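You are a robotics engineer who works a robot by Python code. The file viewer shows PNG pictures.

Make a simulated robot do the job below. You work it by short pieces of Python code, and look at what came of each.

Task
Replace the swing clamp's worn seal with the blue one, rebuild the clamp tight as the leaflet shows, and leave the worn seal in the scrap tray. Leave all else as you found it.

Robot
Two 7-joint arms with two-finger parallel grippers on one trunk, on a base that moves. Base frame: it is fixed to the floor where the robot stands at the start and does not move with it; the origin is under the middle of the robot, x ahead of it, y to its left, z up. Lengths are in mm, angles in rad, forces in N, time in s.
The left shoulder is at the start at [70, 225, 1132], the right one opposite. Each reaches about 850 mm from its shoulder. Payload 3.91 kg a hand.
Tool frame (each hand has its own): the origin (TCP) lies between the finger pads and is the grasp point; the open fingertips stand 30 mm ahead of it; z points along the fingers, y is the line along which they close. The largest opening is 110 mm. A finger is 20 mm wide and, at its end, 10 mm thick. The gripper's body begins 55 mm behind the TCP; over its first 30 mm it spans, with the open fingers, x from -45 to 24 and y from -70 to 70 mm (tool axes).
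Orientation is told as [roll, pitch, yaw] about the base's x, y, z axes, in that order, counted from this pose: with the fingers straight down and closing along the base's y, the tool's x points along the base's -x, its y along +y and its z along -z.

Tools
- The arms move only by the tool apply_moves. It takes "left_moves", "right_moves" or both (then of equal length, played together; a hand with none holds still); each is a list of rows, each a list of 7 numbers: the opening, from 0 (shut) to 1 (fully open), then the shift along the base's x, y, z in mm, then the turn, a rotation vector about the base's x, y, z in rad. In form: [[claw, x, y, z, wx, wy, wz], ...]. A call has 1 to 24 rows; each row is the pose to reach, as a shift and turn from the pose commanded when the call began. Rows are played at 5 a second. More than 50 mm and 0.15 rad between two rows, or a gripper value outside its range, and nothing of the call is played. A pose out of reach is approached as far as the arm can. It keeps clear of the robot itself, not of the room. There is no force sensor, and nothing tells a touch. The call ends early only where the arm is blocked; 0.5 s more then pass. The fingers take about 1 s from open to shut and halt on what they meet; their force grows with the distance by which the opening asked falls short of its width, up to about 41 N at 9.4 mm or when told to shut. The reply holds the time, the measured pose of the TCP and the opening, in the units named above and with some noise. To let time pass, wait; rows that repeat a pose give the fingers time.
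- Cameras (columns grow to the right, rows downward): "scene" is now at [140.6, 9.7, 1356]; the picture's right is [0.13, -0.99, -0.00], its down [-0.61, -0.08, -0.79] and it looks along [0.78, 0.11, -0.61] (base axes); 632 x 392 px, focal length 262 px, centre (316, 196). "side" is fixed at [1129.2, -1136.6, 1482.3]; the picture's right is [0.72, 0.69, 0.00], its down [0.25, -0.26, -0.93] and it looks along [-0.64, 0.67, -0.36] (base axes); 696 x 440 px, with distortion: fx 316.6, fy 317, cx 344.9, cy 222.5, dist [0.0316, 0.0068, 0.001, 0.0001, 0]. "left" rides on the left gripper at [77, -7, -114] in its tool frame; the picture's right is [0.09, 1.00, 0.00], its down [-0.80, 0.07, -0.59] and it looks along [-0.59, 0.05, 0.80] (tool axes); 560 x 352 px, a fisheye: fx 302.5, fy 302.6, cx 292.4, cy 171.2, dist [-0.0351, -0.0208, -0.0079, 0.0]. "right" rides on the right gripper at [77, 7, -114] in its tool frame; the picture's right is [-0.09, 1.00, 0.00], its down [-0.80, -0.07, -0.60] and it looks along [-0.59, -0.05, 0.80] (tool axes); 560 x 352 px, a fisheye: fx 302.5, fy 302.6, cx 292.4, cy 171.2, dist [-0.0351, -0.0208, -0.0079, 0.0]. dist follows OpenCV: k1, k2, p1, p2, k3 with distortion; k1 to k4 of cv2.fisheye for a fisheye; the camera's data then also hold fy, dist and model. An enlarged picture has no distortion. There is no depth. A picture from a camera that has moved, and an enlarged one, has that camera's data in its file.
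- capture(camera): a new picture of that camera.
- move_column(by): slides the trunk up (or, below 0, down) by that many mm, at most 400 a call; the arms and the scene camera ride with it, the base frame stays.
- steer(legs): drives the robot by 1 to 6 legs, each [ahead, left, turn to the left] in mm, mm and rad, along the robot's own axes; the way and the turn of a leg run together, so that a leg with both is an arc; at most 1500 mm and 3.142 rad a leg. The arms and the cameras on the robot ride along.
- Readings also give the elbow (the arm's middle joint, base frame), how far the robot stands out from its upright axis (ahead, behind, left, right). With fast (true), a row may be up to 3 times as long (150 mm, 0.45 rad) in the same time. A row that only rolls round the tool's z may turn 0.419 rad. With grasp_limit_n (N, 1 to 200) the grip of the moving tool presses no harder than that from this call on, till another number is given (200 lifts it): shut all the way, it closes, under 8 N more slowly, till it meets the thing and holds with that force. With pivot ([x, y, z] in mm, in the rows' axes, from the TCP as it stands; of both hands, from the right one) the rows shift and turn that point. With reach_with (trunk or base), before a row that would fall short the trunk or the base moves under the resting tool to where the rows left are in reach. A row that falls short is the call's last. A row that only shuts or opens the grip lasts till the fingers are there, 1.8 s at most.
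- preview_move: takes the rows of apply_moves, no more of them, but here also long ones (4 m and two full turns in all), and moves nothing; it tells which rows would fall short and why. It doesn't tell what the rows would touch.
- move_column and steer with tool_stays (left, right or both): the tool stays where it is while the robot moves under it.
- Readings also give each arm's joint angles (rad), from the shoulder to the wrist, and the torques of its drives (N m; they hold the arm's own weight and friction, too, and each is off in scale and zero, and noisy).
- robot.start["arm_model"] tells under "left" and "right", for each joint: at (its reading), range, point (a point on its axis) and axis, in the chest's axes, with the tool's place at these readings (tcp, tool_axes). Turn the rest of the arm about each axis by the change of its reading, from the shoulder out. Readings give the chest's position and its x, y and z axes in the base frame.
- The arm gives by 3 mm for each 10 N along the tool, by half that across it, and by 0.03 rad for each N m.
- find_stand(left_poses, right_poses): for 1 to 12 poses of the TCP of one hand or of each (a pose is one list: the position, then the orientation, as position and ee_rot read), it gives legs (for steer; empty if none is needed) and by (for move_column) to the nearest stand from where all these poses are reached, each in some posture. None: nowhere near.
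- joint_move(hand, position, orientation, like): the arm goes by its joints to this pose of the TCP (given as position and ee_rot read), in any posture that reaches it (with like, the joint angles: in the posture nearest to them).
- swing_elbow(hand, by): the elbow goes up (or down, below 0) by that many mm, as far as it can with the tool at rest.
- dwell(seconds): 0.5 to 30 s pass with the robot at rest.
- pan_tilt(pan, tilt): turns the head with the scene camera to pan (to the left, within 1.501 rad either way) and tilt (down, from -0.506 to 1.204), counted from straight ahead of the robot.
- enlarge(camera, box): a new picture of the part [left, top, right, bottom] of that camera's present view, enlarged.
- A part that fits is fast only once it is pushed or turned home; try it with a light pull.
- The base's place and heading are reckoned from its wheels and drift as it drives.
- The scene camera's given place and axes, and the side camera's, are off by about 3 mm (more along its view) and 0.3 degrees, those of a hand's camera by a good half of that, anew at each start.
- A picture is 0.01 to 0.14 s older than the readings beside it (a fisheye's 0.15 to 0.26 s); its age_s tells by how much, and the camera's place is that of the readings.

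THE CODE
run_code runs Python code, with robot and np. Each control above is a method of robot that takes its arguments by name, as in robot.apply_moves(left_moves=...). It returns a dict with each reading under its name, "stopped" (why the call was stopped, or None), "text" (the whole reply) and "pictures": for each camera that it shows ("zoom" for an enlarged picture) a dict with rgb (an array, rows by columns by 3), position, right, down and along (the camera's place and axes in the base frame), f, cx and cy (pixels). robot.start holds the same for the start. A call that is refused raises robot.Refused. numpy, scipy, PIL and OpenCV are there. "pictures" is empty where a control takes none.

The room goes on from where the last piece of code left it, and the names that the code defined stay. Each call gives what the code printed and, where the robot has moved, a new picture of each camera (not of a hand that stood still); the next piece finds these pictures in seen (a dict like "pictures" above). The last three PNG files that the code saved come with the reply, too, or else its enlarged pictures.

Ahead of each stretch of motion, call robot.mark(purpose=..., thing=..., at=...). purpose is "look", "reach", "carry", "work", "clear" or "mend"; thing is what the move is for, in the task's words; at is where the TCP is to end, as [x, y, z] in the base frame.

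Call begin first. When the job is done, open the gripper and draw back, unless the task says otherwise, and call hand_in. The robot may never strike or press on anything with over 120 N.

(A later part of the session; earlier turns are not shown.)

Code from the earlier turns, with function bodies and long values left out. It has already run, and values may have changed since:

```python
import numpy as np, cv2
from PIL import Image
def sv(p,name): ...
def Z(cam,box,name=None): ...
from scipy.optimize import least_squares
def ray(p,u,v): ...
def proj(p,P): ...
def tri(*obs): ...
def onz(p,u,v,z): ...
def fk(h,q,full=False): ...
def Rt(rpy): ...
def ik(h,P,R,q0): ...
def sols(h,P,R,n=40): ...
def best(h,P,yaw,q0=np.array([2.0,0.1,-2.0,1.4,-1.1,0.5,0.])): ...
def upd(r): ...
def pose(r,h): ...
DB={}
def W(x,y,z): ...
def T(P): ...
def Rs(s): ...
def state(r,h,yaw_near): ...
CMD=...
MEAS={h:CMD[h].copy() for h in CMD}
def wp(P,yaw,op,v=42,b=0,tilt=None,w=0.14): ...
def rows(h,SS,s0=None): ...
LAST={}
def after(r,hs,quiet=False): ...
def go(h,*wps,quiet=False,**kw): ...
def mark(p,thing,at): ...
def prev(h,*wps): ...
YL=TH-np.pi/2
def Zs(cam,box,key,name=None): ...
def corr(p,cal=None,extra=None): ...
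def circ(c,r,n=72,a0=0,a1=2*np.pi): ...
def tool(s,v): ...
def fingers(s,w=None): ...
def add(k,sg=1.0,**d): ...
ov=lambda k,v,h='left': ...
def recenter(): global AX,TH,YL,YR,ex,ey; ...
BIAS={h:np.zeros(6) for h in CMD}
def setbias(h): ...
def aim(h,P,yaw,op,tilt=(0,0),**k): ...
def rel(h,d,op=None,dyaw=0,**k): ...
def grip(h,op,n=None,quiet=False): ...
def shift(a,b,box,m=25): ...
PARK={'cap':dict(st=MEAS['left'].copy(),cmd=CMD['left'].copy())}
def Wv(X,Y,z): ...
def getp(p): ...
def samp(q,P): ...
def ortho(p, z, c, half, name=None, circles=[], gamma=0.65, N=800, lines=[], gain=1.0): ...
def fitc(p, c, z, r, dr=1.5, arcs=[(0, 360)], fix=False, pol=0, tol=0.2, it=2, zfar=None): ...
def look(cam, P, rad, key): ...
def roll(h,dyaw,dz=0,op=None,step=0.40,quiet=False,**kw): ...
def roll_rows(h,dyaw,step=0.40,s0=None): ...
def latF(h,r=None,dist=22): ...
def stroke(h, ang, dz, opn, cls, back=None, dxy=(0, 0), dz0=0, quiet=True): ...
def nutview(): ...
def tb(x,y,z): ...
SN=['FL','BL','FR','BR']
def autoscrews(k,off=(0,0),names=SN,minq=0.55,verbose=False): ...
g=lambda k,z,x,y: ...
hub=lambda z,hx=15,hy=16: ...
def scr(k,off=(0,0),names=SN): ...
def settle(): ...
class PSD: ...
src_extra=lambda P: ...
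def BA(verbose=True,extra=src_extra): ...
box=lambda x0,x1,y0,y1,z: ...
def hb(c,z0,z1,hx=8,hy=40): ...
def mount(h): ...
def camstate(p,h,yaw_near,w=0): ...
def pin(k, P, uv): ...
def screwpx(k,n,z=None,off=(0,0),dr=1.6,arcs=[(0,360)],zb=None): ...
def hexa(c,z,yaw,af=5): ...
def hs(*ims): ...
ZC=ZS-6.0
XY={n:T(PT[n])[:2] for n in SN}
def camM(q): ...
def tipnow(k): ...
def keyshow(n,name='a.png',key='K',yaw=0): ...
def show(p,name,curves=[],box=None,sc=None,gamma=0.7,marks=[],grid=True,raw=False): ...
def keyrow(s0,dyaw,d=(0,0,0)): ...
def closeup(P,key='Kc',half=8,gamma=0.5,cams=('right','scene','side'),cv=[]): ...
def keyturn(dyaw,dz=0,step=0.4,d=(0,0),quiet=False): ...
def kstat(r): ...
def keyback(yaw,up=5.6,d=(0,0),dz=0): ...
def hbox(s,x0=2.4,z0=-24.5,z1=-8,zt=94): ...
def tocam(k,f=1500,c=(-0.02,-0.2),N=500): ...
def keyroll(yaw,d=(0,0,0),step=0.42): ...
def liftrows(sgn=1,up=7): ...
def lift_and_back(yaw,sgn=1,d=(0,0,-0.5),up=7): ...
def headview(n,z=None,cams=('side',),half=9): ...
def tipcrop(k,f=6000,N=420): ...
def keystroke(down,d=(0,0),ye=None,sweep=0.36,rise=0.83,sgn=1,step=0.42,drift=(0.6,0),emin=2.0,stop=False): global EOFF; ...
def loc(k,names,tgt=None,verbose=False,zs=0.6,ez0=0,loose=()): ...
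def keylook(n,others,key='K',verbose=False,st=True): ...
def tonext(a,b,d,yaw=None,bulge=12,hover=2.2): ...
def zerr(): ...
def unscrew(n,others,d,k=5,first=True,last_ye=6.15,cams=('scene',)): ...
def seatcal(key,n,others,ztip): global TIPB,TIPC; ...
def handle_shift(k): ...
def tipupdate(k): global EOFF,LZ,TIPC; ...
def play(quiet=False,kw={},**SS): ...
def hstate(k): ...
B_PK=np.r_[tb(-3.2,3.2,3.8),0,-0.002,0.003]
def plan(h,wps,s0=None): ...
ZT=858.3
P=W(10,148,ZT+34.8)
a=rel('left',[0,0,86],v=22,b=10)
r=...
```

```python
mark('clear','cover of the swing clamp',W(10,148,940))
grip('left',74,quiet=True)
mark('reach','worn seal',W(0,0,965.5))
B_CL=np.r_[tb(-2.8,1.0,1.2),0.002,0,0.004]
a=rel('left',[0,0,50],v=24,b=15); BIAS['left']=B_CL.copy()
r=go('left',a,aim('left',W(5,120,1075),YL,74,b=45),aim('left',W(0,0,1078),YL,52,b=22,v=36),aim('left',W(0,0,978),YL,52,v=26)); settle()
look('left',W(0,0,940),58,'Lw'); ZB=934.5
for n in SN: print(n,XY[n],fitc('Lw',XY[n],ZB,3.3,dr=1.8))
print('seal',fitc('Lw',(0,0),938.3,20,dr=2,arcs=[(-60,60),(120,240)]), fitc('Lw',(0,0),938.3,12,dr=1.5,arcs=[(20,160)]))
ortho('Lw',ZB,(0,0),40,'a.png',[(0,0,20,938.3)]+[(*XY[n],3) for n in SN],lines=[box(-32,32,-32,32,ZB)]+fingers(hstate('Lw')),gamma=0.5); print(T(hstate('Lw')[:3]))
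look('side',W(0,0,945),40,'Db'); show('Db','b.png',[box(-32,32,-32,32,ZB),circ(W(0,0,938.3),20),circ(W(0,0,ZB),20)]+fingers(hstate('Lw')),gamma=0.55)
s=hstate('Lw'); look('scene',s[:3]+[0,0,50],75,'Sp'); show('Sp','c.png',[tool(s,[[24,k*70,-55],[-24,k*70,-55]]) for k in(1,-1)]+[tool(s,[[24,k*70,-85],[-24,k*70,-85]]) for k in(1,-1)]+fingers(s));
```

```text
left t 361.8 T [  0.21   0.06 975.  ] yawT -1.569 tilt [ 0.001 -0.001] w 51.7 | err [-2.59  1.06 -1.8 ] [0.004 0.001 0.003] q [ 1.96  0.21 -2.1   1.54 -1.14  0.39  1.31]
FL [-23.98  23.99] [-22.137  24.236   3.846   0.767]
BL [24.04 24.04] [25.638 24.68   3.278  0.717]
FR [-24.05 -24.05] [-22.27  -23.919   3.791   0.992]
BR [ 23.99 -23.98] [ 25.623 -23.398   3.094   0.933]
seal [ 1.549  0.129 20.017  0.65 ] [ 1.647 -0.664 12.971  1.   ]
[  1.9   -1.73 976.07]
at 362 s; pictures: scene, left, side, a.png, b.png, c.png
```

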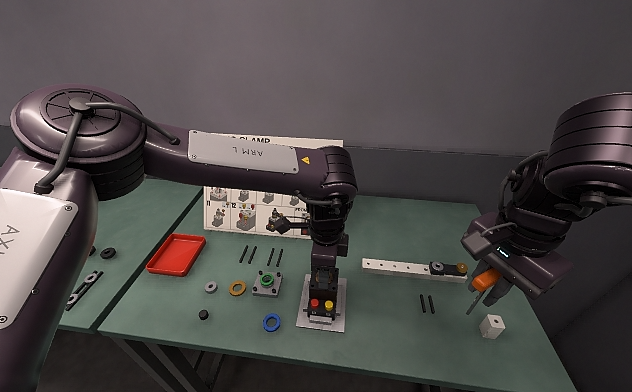

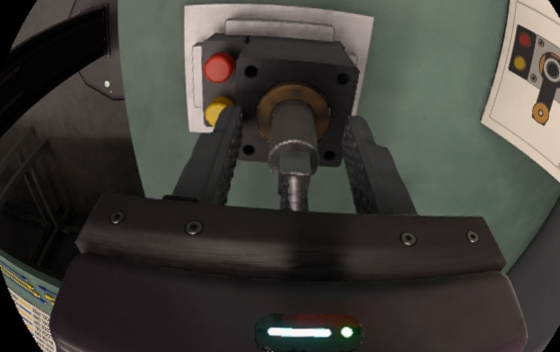

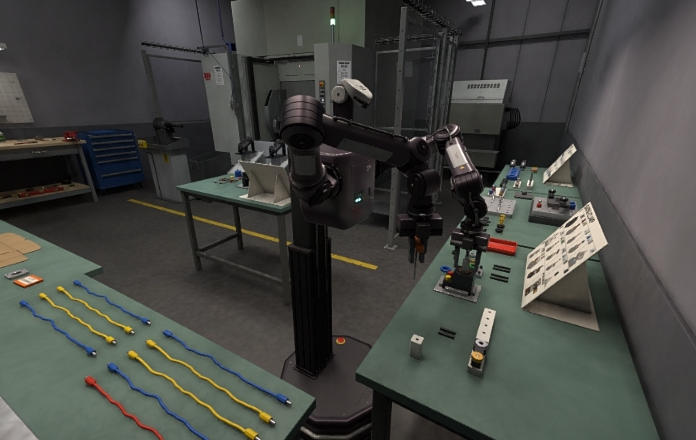

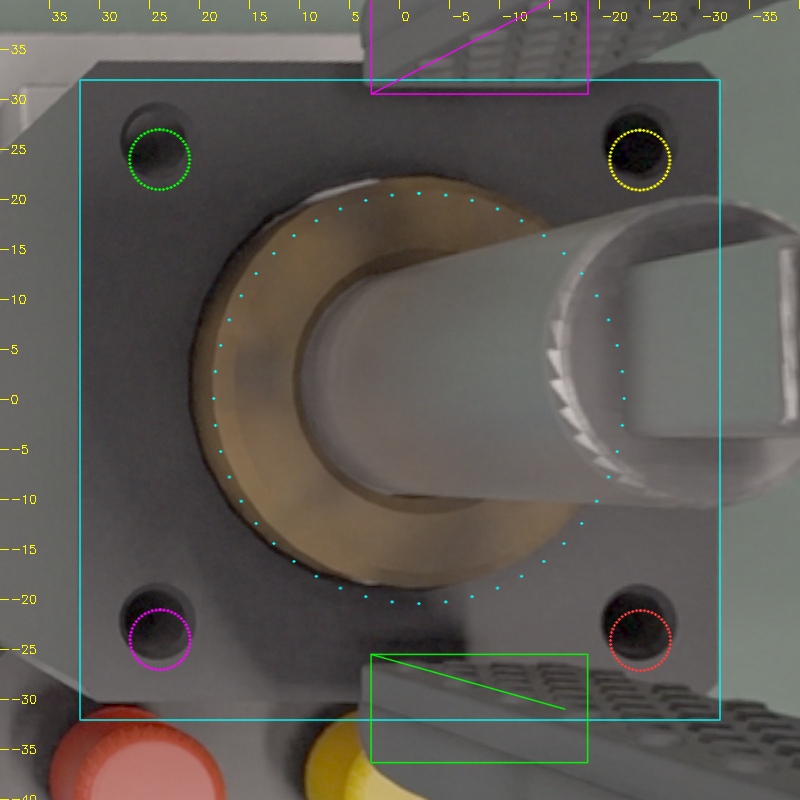

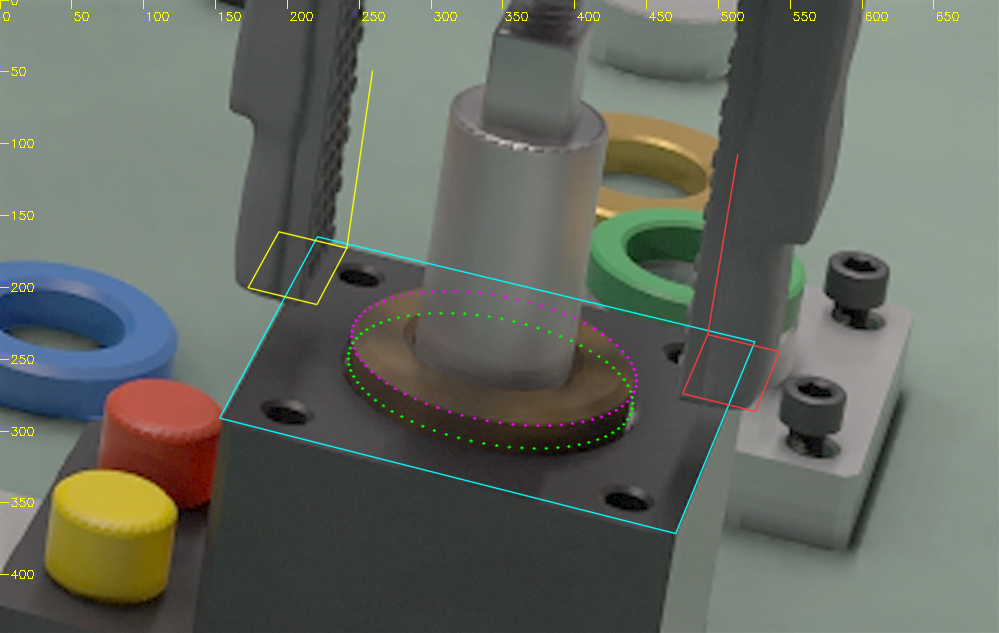

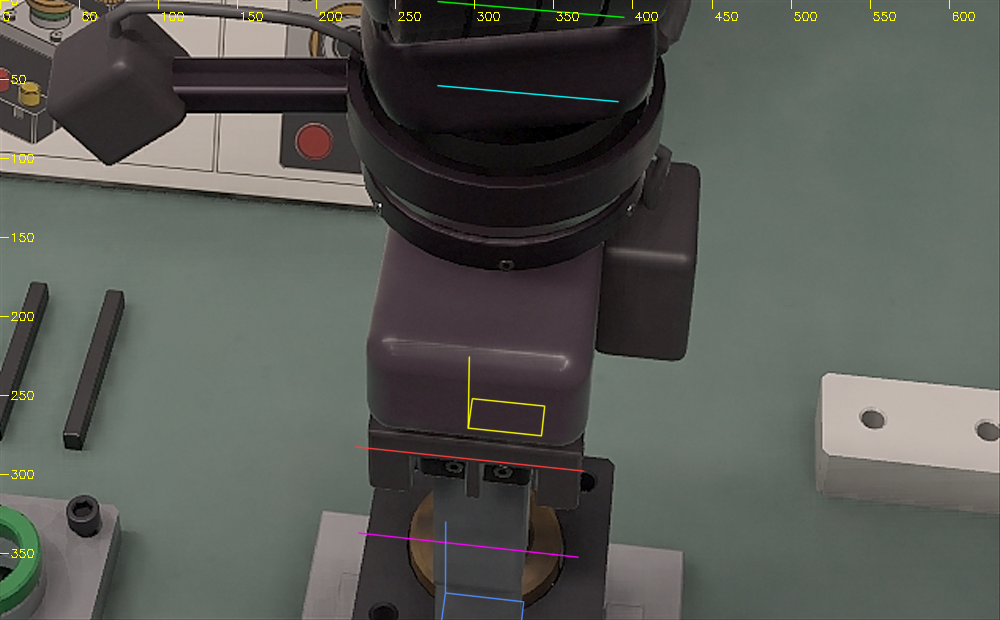

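```python
r=go('left',rel('left',[-0.2,1.3,-10.9],v=6)); print(r['left_joint torques']); settle()
look('left',W(0,0,940),58,'Lw2')
def holes(k,names=SN):
    p=DB[k]; p.pop('E',None); q0=getp(k); obs=[]
    for n in names:
        c=max([fitc(k,XY[n]+o,ZB,3.8,dr=0.9,fix=True,pol=1) for o in[(0,0),(1.2,0),(-1.2,0),(0,1.2),(0,-1.2),(1.2,1.2),(1.2,-1.2),(-1.2,1.2),(-1.2,-1.2)]],key=lambda c:c[3]); print(n,c)
        if c[3]>0.6: obs.append((W(*XY[n],ZB),proj(q0,W(c[0],c[1],ZB))[0],0.15*p['f']/180))
    def f(e):
        q=corr(p,None,e); return np.r_[np.concatenate([(proj(q,P)[0]-uv)/s for P,uv,s in obs]),e/[1.5,1.5,0.8,.0015,.0015,.004]]
    p['E']=least_squares(f,np.zeros(6),x_scale=[1,1,1,.001,.001,.001],loss='soft_l1').x; return p['E']
print(holes('Lw2'),T(hstate('Lw2')[:3]))
look('side',W(0,0,945),35,'Db'); show('Db','b.png',[box(-32,32,-32,32,ZB),circ(W(0,0,938.3),20),circ(W(0,0,ZB),20)]+fingers(hstate('Lw2')),gamma=0.5)
show('Lw2','a.png',gamma=0.5);
```

```text
left t 363.0 T [  0.1    0.49 967.5 ] yawT -1.571 tilt [0.003 0.001] w 51.7 | err [-2.5   0.19  1.6 ] [0.002 0.003 0.005] q [ 1.94  0.21 -2.1   1.54 -1.13  0.37  1.32]
[26.61, -0.53, 6.16, -3.61, 0.07, -0.19, 0.12]
FL [-23.273  25.173   3.8     0.875]
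BL [24.863 25.03   3.8    0.858]
FR [-23.4   -23.014   3.8     1.   ]
BR [ 24.736 -23.228   3.8     0.833]
[-0.406 -1.309 -0.339  0.     0.     0.002] [ -0.64  -1.18 967.2 ]
at 364 s; pictures: scene, left, side, b.png, a.png
```

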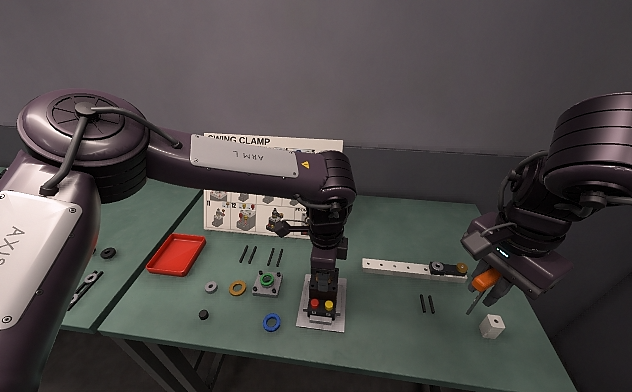

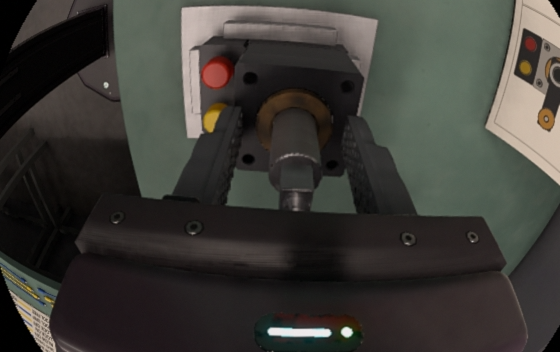

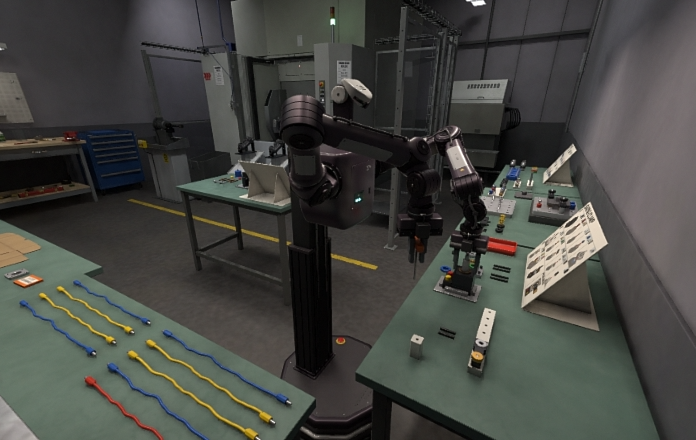

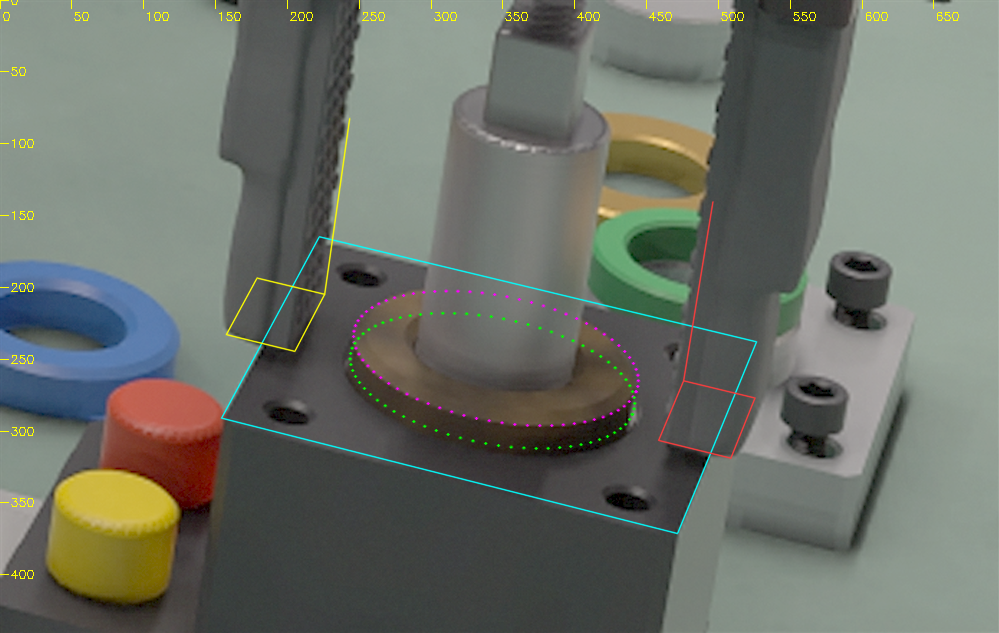

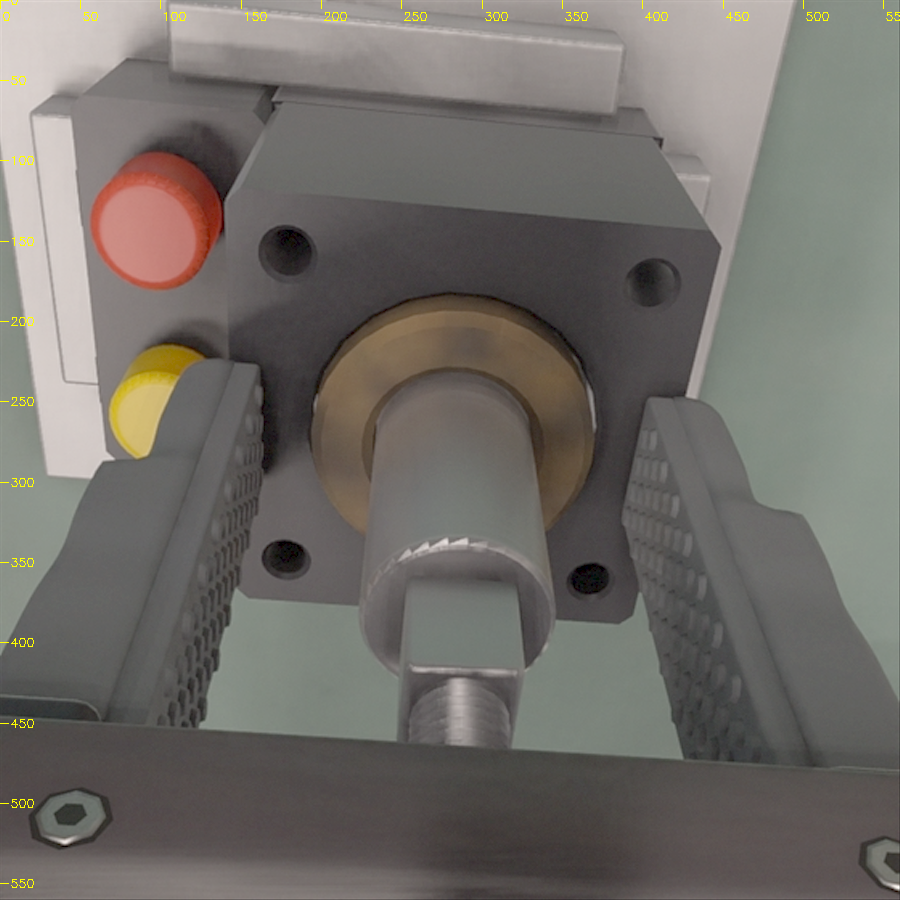

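```python
z0=DB['Db']['rgb']
r=go('left',rel('left',[0.4,0.6,-2.3],v=2)); print(r['left_joint torques'])
z1=look('side',W(0,0,945),35,'Db2')['rgb']; print(z0.shape,'px/mm',DB['Db2']['f']/1150,'finger',shift(z0,z1,[150,60,200,220]),'rod',shift(z0,z1,[315,40,420,110]),'hole',shift(z0,z1,[265,270,315,305]))
mark('carry','worn seal',W(70,420,900))
grip('left',25,200); print(latF('left'),LAST['r']['left_joint torques']); SEALG=dict(cmd=CMD['left'].copy(),st=MEAS['left'].copy())
r=go('left',rel('left',[0,0,10],v=3.5)); print(latF('left'),r['left_joint torques'])
look('side',W(0,0,945),35,'Db3'); show('Db3','b.png',[circ(W(0,0,938.3),20),circ(W(0,0,ZB),20),circ(W(0,-1,979),11)],gamma=0.5);
```

```text
left t 364.2 T [ -0.44  -0.1  966.8 ] yawT -1.571 tilt [ 0.001 -0.002] w 51.7 | err [-3.44 -1.    3.2 ] [0.002 0.001 0.002] q [ 1.94  0.21 -2.11  1.53 -1.13  0.37  1.31]
[22.11, -0.49, 5.14, -2.64, 0.26, -0.12, 0.11]
(441, 696, 3) px/mm 4.39895652173913 finger [3.986 3.113 0.997] rod [2.442 1.75  0.979] hole [2.787 2.019 0.979]
left t 364.9 T [ -0.38   0.19 966.8 ] yawT -1.571 tilt [ 0.001 -0.005] w 38.2 | err [-3.38 -0.71  3.2 ] [ 0.002  0.001 -0.001] q [ 1.94  0.21 -2.11  1.53 -1.13  0.37  1.31]
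[ 1.2 -0. ] [22.48, -0.29, 4.71, -2.86, 0.09, -0.25, 0.07]
left t 366.0 T [  1.01   1.31 975.7 ] yawT -1.572 tilt [ 0.001 -0.001] w 38.2 | err [-1.99  0.41  2.1 ] [0.001 0.001 0.003] q [ 1.96  0.22 -2.1   1.54 -1.14  0.38  1.31]
[1. 1.] [27.17, -0.39, 6.55, -3.72, -0.2, -0.26, 0.14]
at 366 s; pictures: scene, left, side, b.png
```

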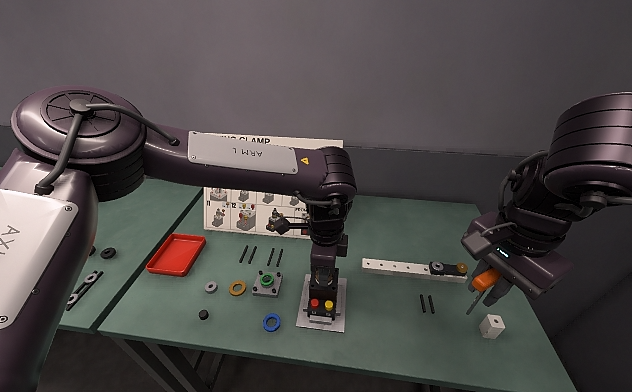

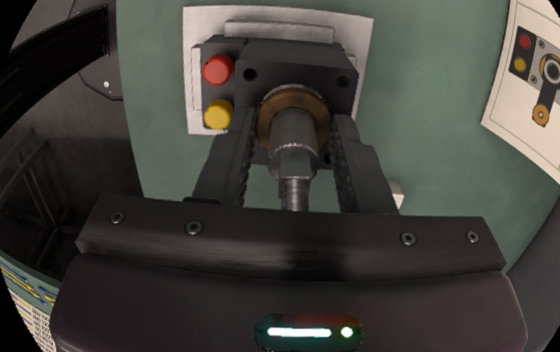

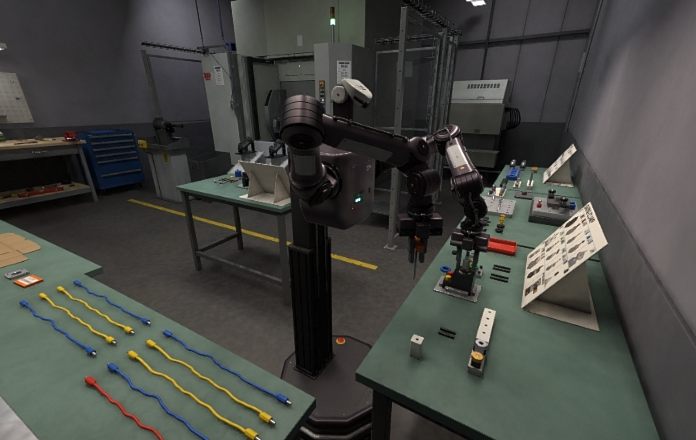

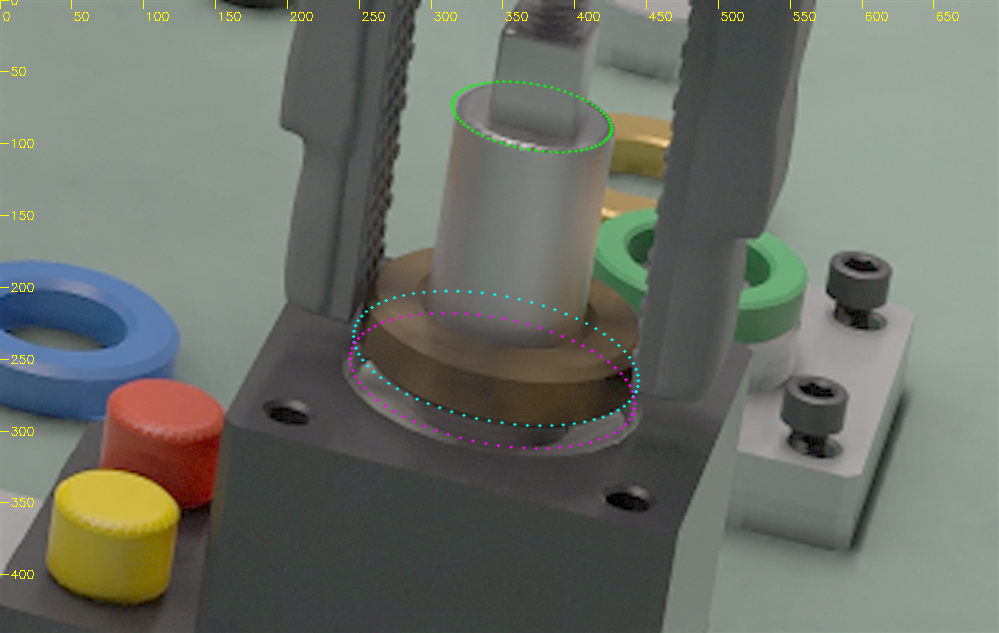

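```python
look('scene',W(70,425,870),100,'Stray'); look('side',W(70,425,870),90,'Dtray')
P=W(66,415,ZT+2.5+37)
a=rel('left',[-0.3,0,42],v=9); b=rel('left',[-0.3,0,108],v=28,b=14); BIAS['left']=B_PK.copy()
ws=[a,b,aim('left',W(30,220,1075),YL,25,b=90),aim('left',P+[0,0,60],YL,25,b=45),aim('left',P+[0,0,8],YL,25,v=25),aim('left',P+[0,0,0.5],YL,25,v=5)]
prev('left',*ws)
a=ortho('Stray',ZT+22,(70,425),90,None,[(66,415,20,ZT+2)],N=500); b=ortho('Dtray',ZT+22,(70,425),90,None,[(66,415,20,ZT+2)],N=500); Image.fromarray(hs(a,b)).save('a.png')
```

```text
22 every row is in reach
at 366 s; pictures: scene, side, a.png
```

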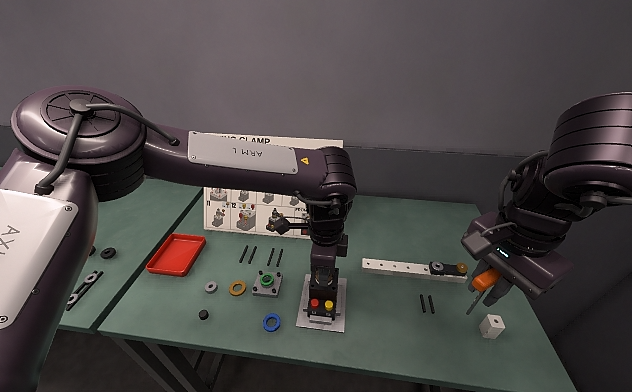

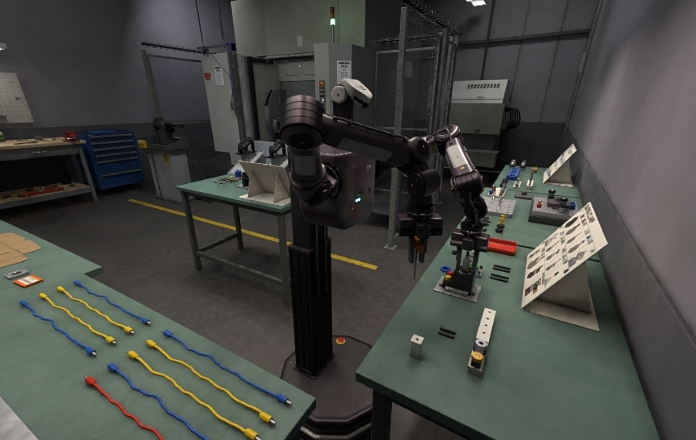

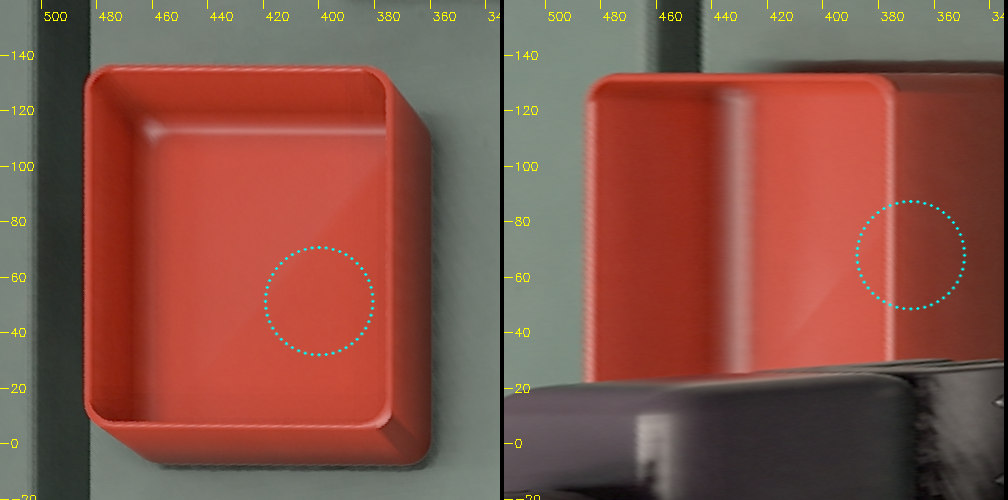

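```python
P=W(70,424,ZT+2.5+37)
a=rel('left',[-0.3,0,42],v=9); b=rel('left',[-0.3,0,108],v=28,b=14)
r=go('left',a,b,aim('left',W(30,220,1075),YL,25,b=90),aim('left',P+[0,0,60],YL,25,b=45),aim('left',P+[0,0,8],YL,25,v=25),aim('left',P+[0,0,0.0],YL,25,v=5)); print(r['left_joint torques'])
look('scene',W(0,0,950),45,'Sb'); show('Sb','a.png'); look('side',W(0,0,960),55,'Dw2'); show('Dw2','b.png',[circ(W(0,-1,1020.7),4.2),circ(W(0,0,ZB),20.5)])
look('scene',W(-85,111,865),35,'Sblue'); look('side',W(-85,111,865),35,'Dblue')
for k in('Sblue','Dblue'): print(fitc(k,(-85,111),866.5,20,dr=2,zfar=858.5),fitc(k,(-85,111),866.5,12,dr=2))
show('Dblue','c.png',[circ(W(-85,111,866.5),20),circ(W(-85,111,858.5),20)]);
```

```text
left t 370.6 T [ 70.33 421.66 899.1 ] yawT -1.569 tilt [ 0.001 -0.005] w 38.2 | err [-2.87  0.86  5.1 ] [ 0.002 -0.001 -0.002] q [ 1.71  0.76 -2.23  0.89 -1.16  0.42  0.2 ]
[23.84, -2.29, 4.55, -2.44, 0.44, 0.02, 0.09]
[-84.78  111.114  19.78    0.8  ] [-84.939 110.999  11.277   1.   ]
[-82.464 110.481  21.182   0.467] [-83.915 110.419  11.014   0.575]
at 371 s; pictures: scene, left, side, a.png, b.png, c.png
```

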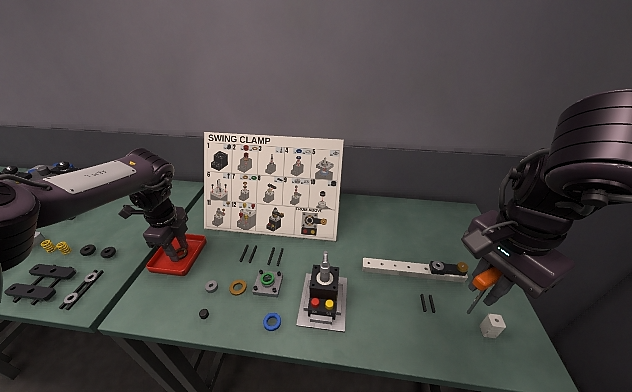

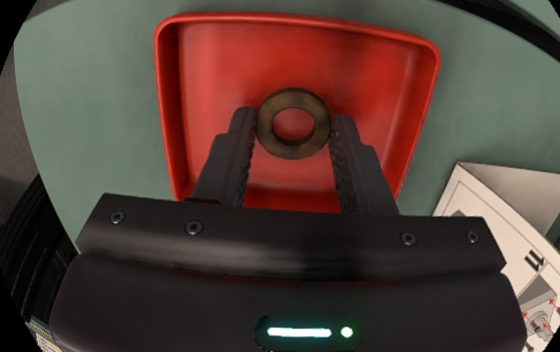

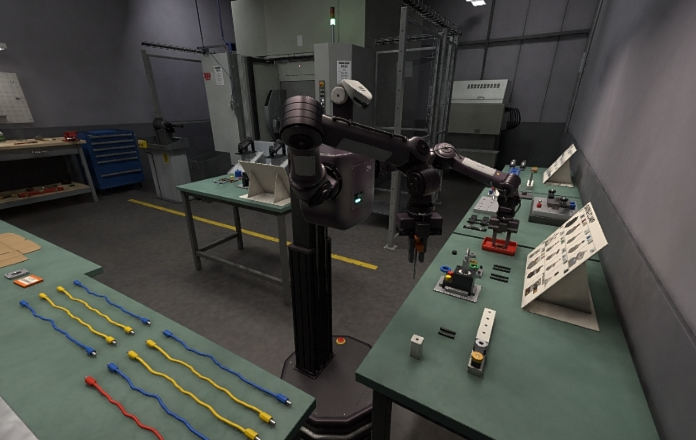

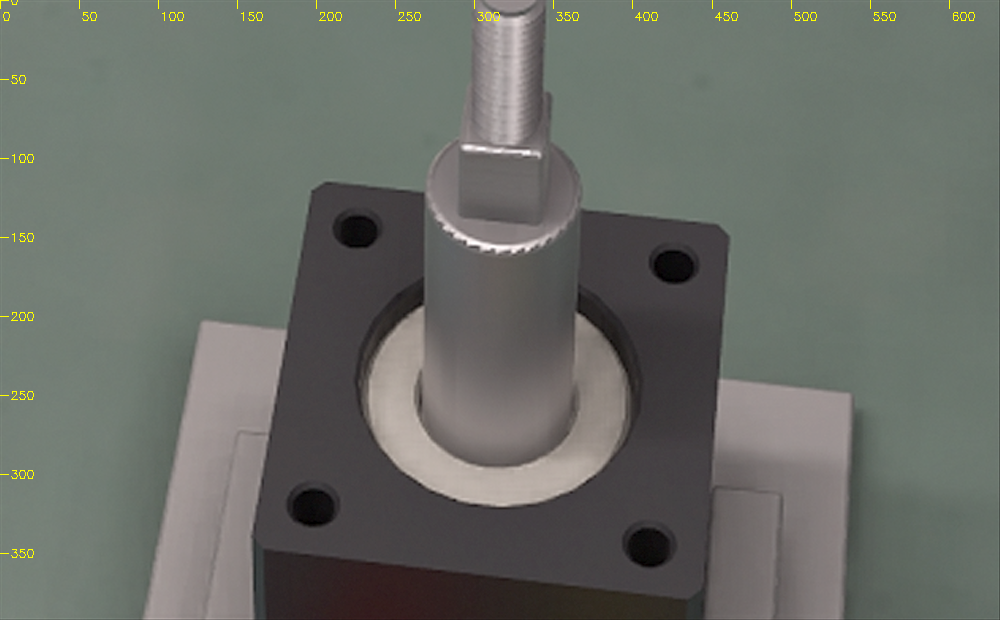

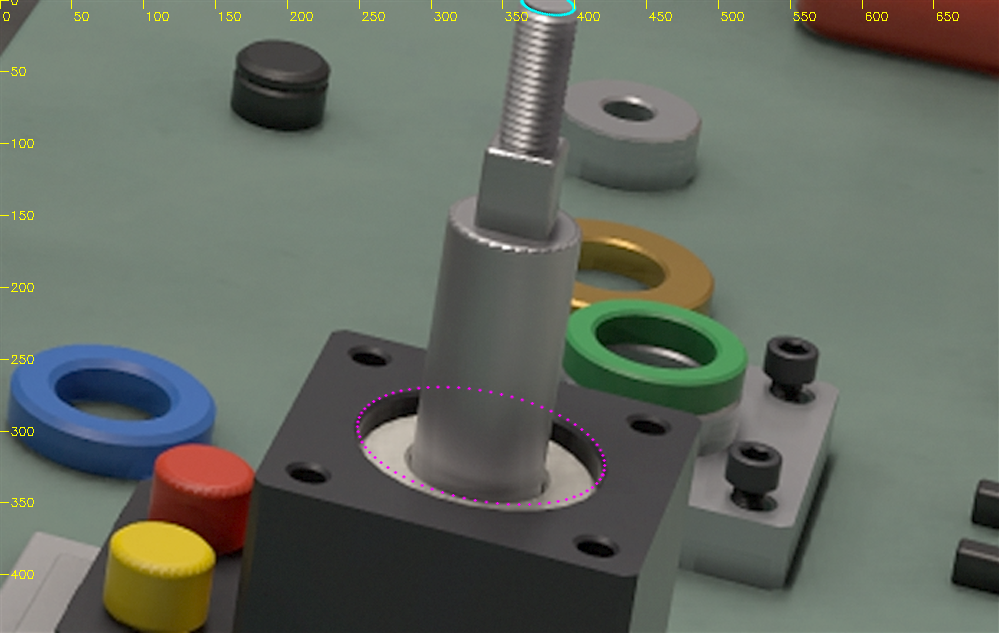

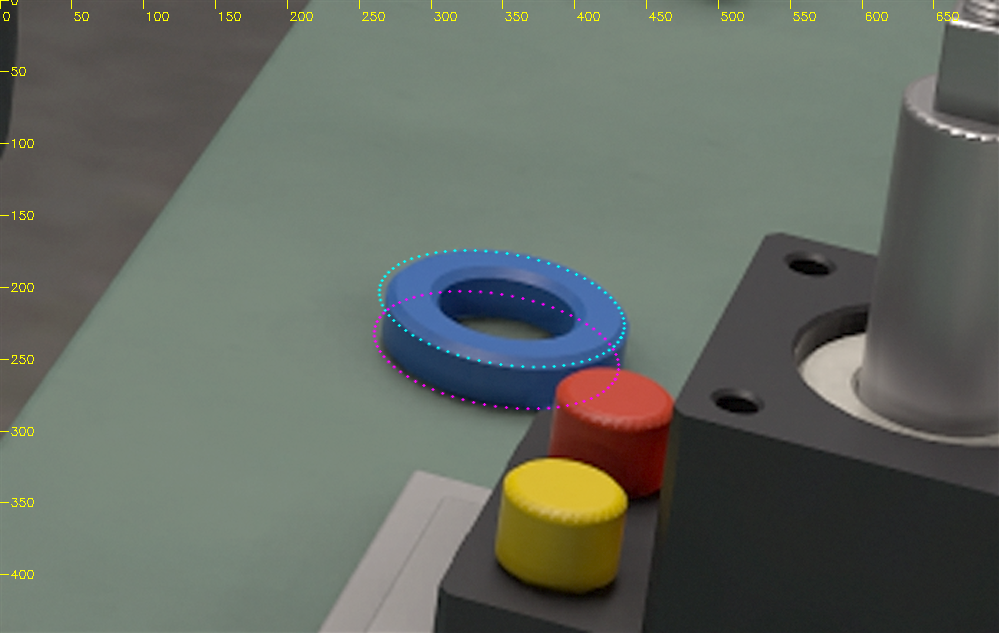

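```python
mark('clear','worn seal',W(70,424,950))
grip('left',54,quiet=True)
BL_=np.array([-84.6,111.0]); mark('reach','blue seal',W(*BL_,893))
a=rel('left',[0,0,55],v=26,b=25); BIAS['left']=np.r_[tb(-2.8,2.0,2.8),0.002,-0.001,0.003]
r=go('left',a,aim('left',W(-70,150,975),YL,54,b=45),aim('left',W(*BL_,945),YL,54,b=15),aim('left',W(*BL_,908),YL,54,v=22)); settle()
look('left',W(*BL_,866),45,'Lbl'); c=fitc('Lbl',BL_,866.5,11.4,dr=2.5); c2=fitc('Lbl',BL_,865.3,20,dr=2.5,zfar=859); print(c,c2,T(hstate('Lbl')[:3]))
ortho('Lbl',866.5,BL_,35,'a.png',[(*c[:3],),(*c2[:3],865.3)],lines=fingers(hstate('Lbl')))
look('side',W(*BL_,875),35,'tmp'); show('tmp','b.png',[circ(W(*BL_,866.5),20)]+fingers(hstate('Lbl')));
```

```text
left t 376.2 T [-85.57 109.87 906.  ] yawT -1.569 tilt [ 0.    -0.001] w 54.2 | err [-3.77  0.87  0.8 ] [ 0.004 -0.001  0.002] q [ 1.79  0.66 -2.07  1.95 -1.17  0.03  1.26]
[-82.63  110.102  11.318   0.742] [-82.566 109.675  20.23    0.908] [-83.01 107.35 906.35]
at 377 s; pictures: scene, left, side, a.png, b.png
```

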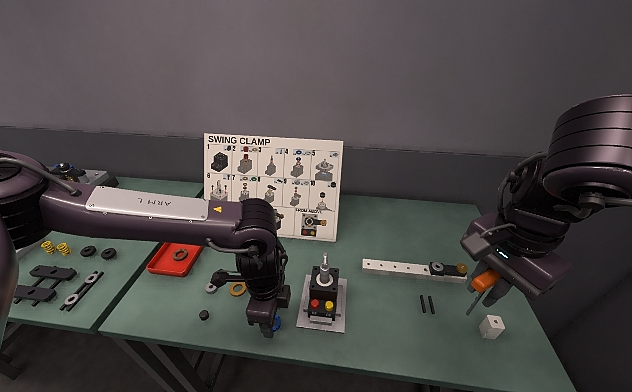

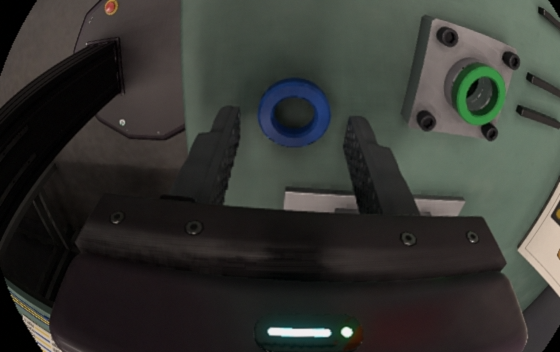

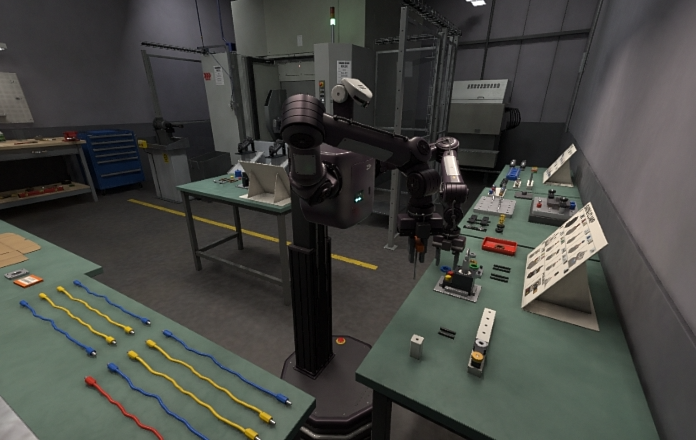

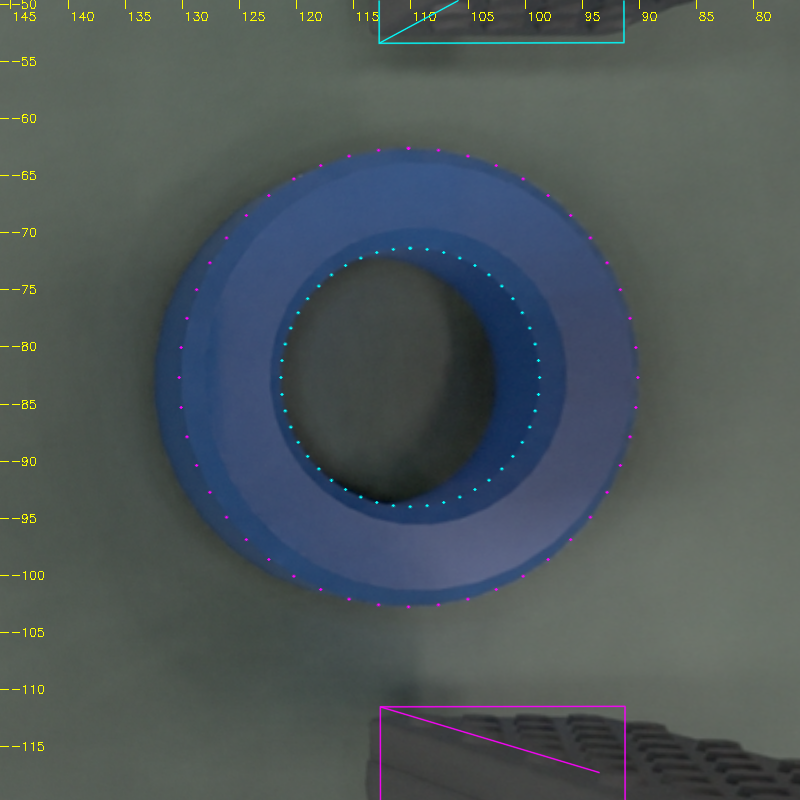

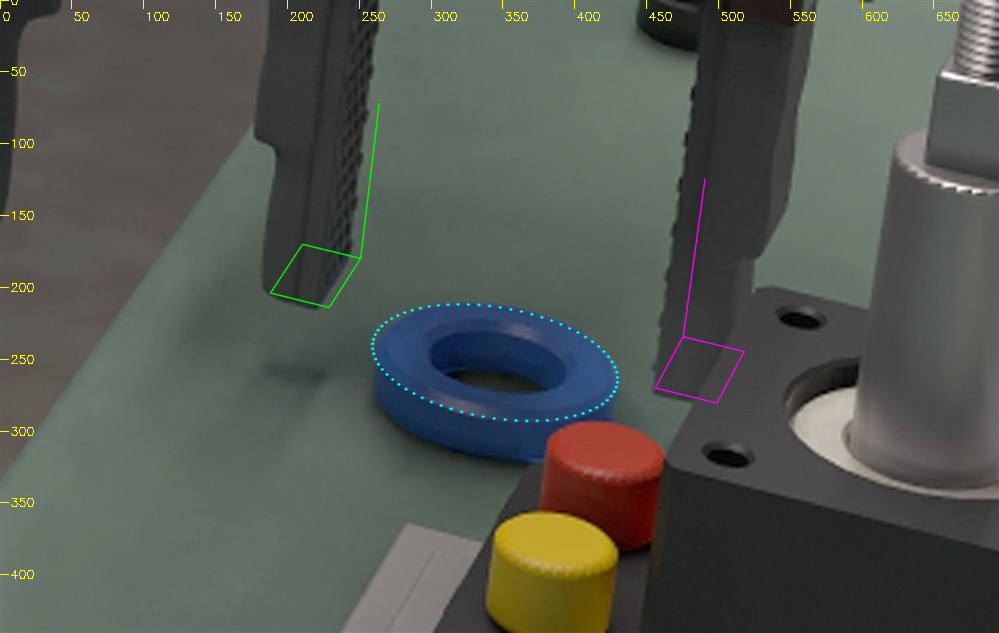

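```python
r=go('left',rel('left',[0.3,1.5,-13.2],v=9))
grip('left',25,200); settle(); look('left',MEAS['left'][:3]-[0,0,28],40,'Lbl2'); look('side',W(*BL_,870),35,'Dbl2')
s=hstate('Lbl2'); c=fitc('Lbl2',T(s[:3])[:2],866.5,13,dr=1.5); print(c,T(s[:3]))
q=getp('Lbl2'); SEALC=(W(c[0],c[1],866.5)-q['position'])@camM(q); print('seal top in tool',(W(c[0],c[1],866.5)-s[:3])@Rs(s))
ortho('Lbl2',866.5,c[:2],30,'a.png',[(*c[:3],)],lines=fingers(s)); show('Dbl2','b.png',[circ(W(*BL_,866.5),20)]+fingers(s))
mark('carry','blue seal',W(0,0,967.5))
a=rel('left',[0,0,40],v=20,b=15); BIAS['left']=B_CL.copy()
r=go('left',a,aim('left',W(-55,85,1075),YL,25,b=50),aim('left',W(0,-0.5,1082),YL,25,b=14,v=30),aim('left',W(0,-0.5,1050),YL,25,v=14),aim('left',W(0,-0.5,1036),YL,25,v=10)); settle()
look('left',W(0,0,990),50,'Lbl3'); show('Lbl3','c.png');
```

```text
left t 377.3 T [-83.45 109.28 893.2 ] yawT -1.569 tilt [ 0.    -0.001] w 54.2 | err [-1.95 -1.22  1.2 ] [ 0.004 -0.001  0.002] q [ 1.76  0.65 -2.08  1.93 -1.15  0.    1.24]
left t 378.1 T [-83.29 108.62 892.6 ] yawT -1.569 tilt [-0.     0.001] w 38.3 | err [-1.79 -1.88  0.6 ] [ 0.004 -0.001  0.004] q [ 1.76  0.65 -2.08  1.92 -1.15  0.    1.24]
[-84.596 110.447  12.89    0.667] [-84.57 108.37 891.56]
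seal top in tool [ 2.068 -0.033 25.063]
left t 382.0 T [   0.78   -0.58 1034.5 ] yawT -1.570 tilt [ 0.    -0.001] w 38.3 | err [-2.02  0.92 -0.3 ] [0.003 0.    0.003] q [ 2.07  0.22 -2.06  1.54 -1.21  0.5   1.3 ]
at 383 s; pictures: scene, left, side, a.png, b.png, c.png
```

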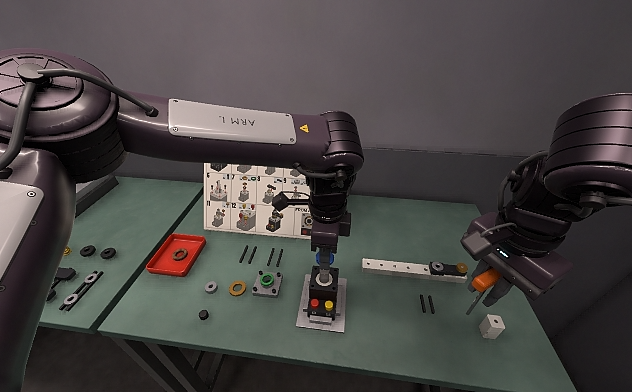

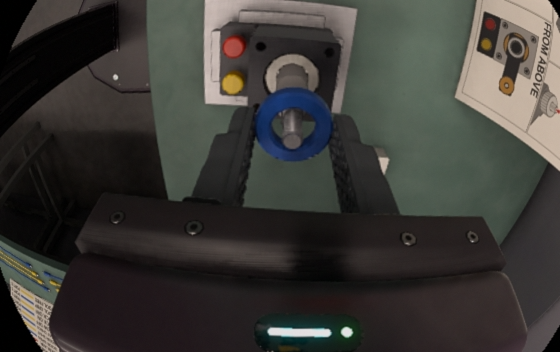

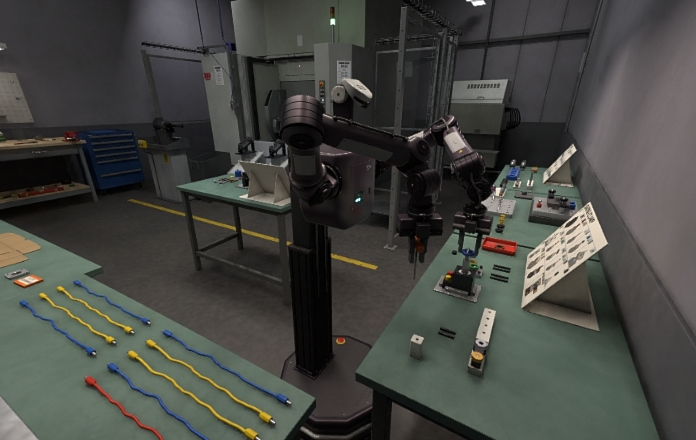

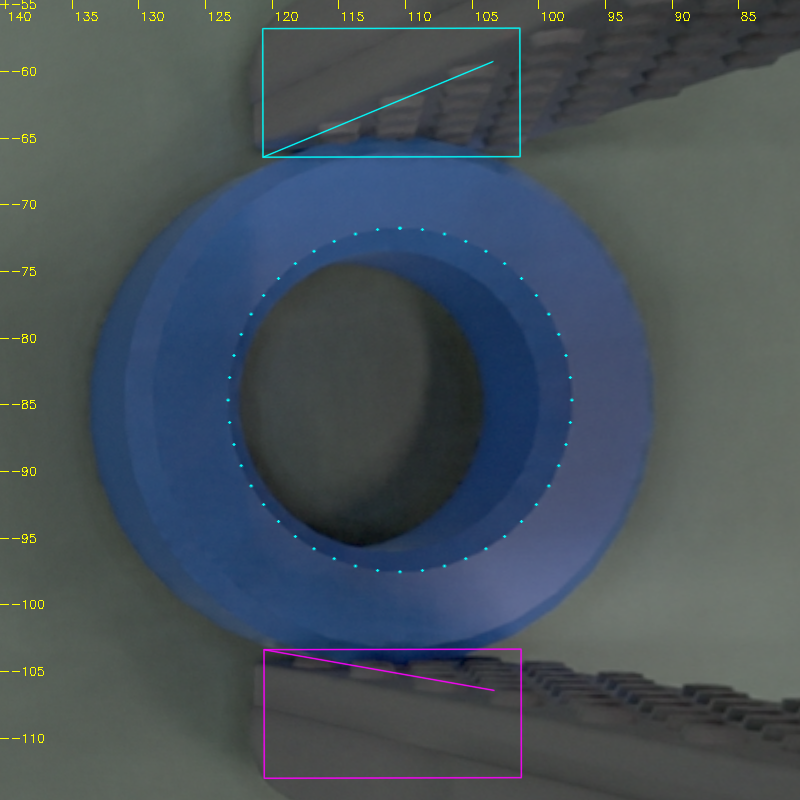

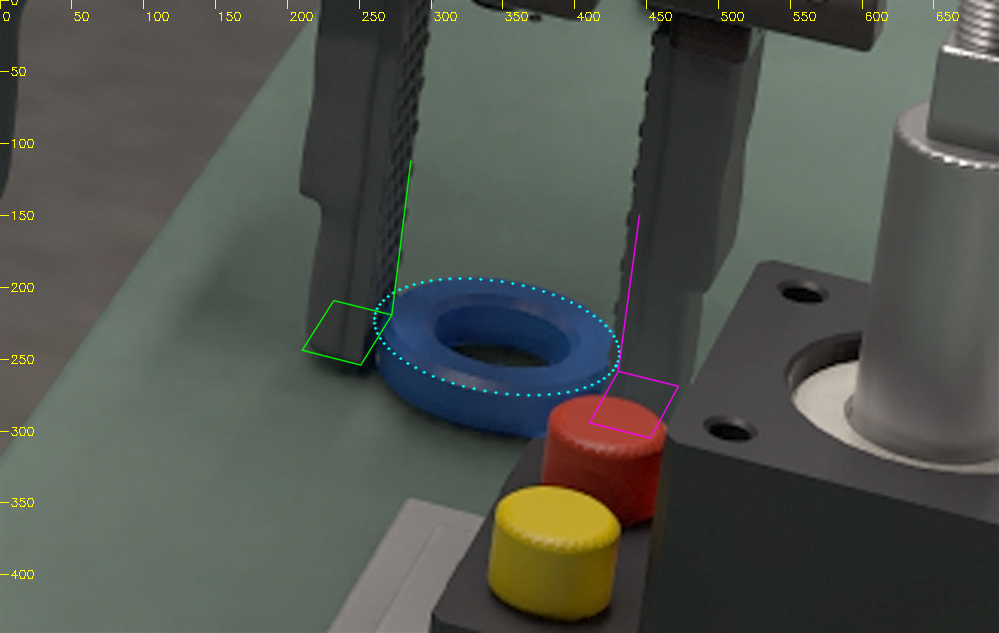

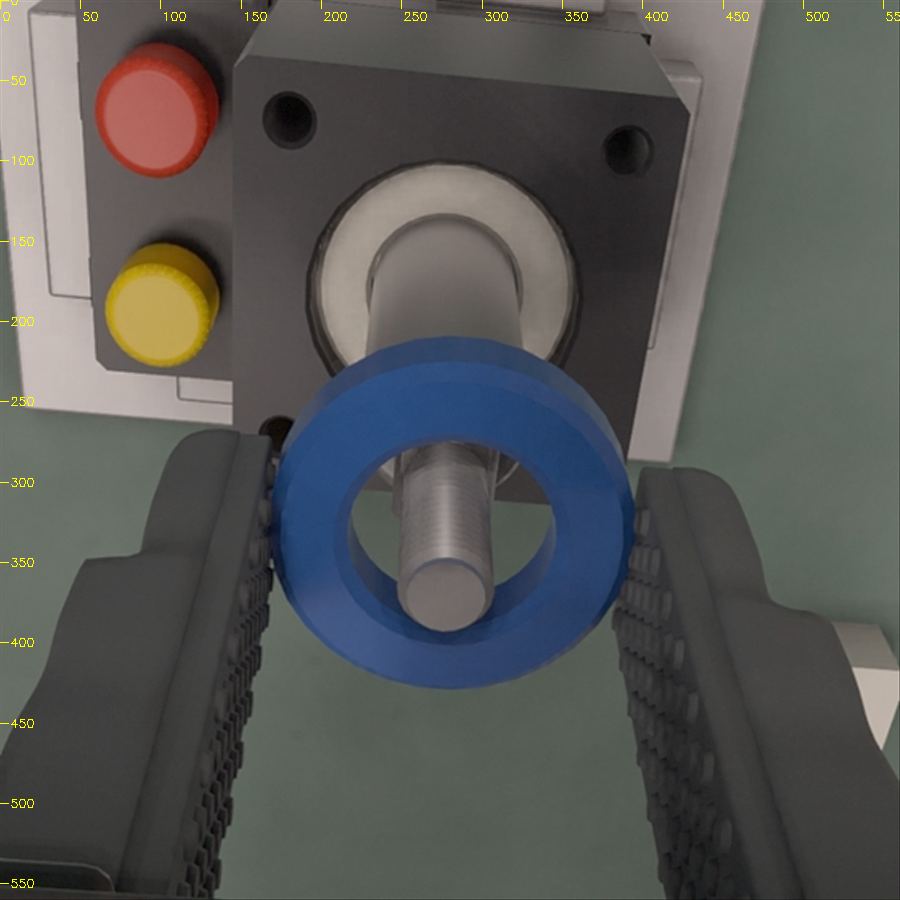

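```python
print(holes('Lbl3',['FL','BL']),T(hstate('Lbl3')[:3]))
def held(k,C): q=getp(k); return T(q['position']+camM(q)@C)
sc_=held('Lbl3',SEALC); print('seal',sc_, fitc('Lbl3',sc_[:2],sc_[2],12.9,dr=1.2))
print('rod top',fitc('Lbl3',(0,-0.5),1020.7,4.1,dr=1.8),'washer',fitc('Lbl3',(0,0),930.4,19.5,dr=1.5,arcs=[(-10,190)]),'rod foot',fitc('Lbl3',(0,0),930.4,11,dr=1.2,arcs=[(10,170)]))
look('side',W(0,0,995),35,'tmp'); look('scene',W(0,0,990),35,'tmp2')
cv=[circ(W(*sc_),20),circ(W(*sc_[:2],sc_[2]-8),20),circ(W(0,-0.5,979),11),circ(W(0,-0.5,1020.7),4.2)]
show('tmp','a.png',cv,box=[200,20,520,420]); show('tmp2','b.png',cv,box=[180,20,480,380]);
```

```text
FL [-24.387  23.713   3.8     1.   ]
BL [23.774 23.519  3.8    0.833]
[ 0.319  0.418 -0.249  0.     0.     0.002] [   0.74   -2.38 1034.68]
seal [   0.69   -0.29 1009.62] [ 0.497 -0.765 12.462  0.617]
rod top [-0.153 -0.09   4.331  0.642] washer [ 0.006  0.169 19.008  1.   ] rod foot [-0.267  0.632 11.64   0.815]
at 383 s; pictures: a.png, b.png
```

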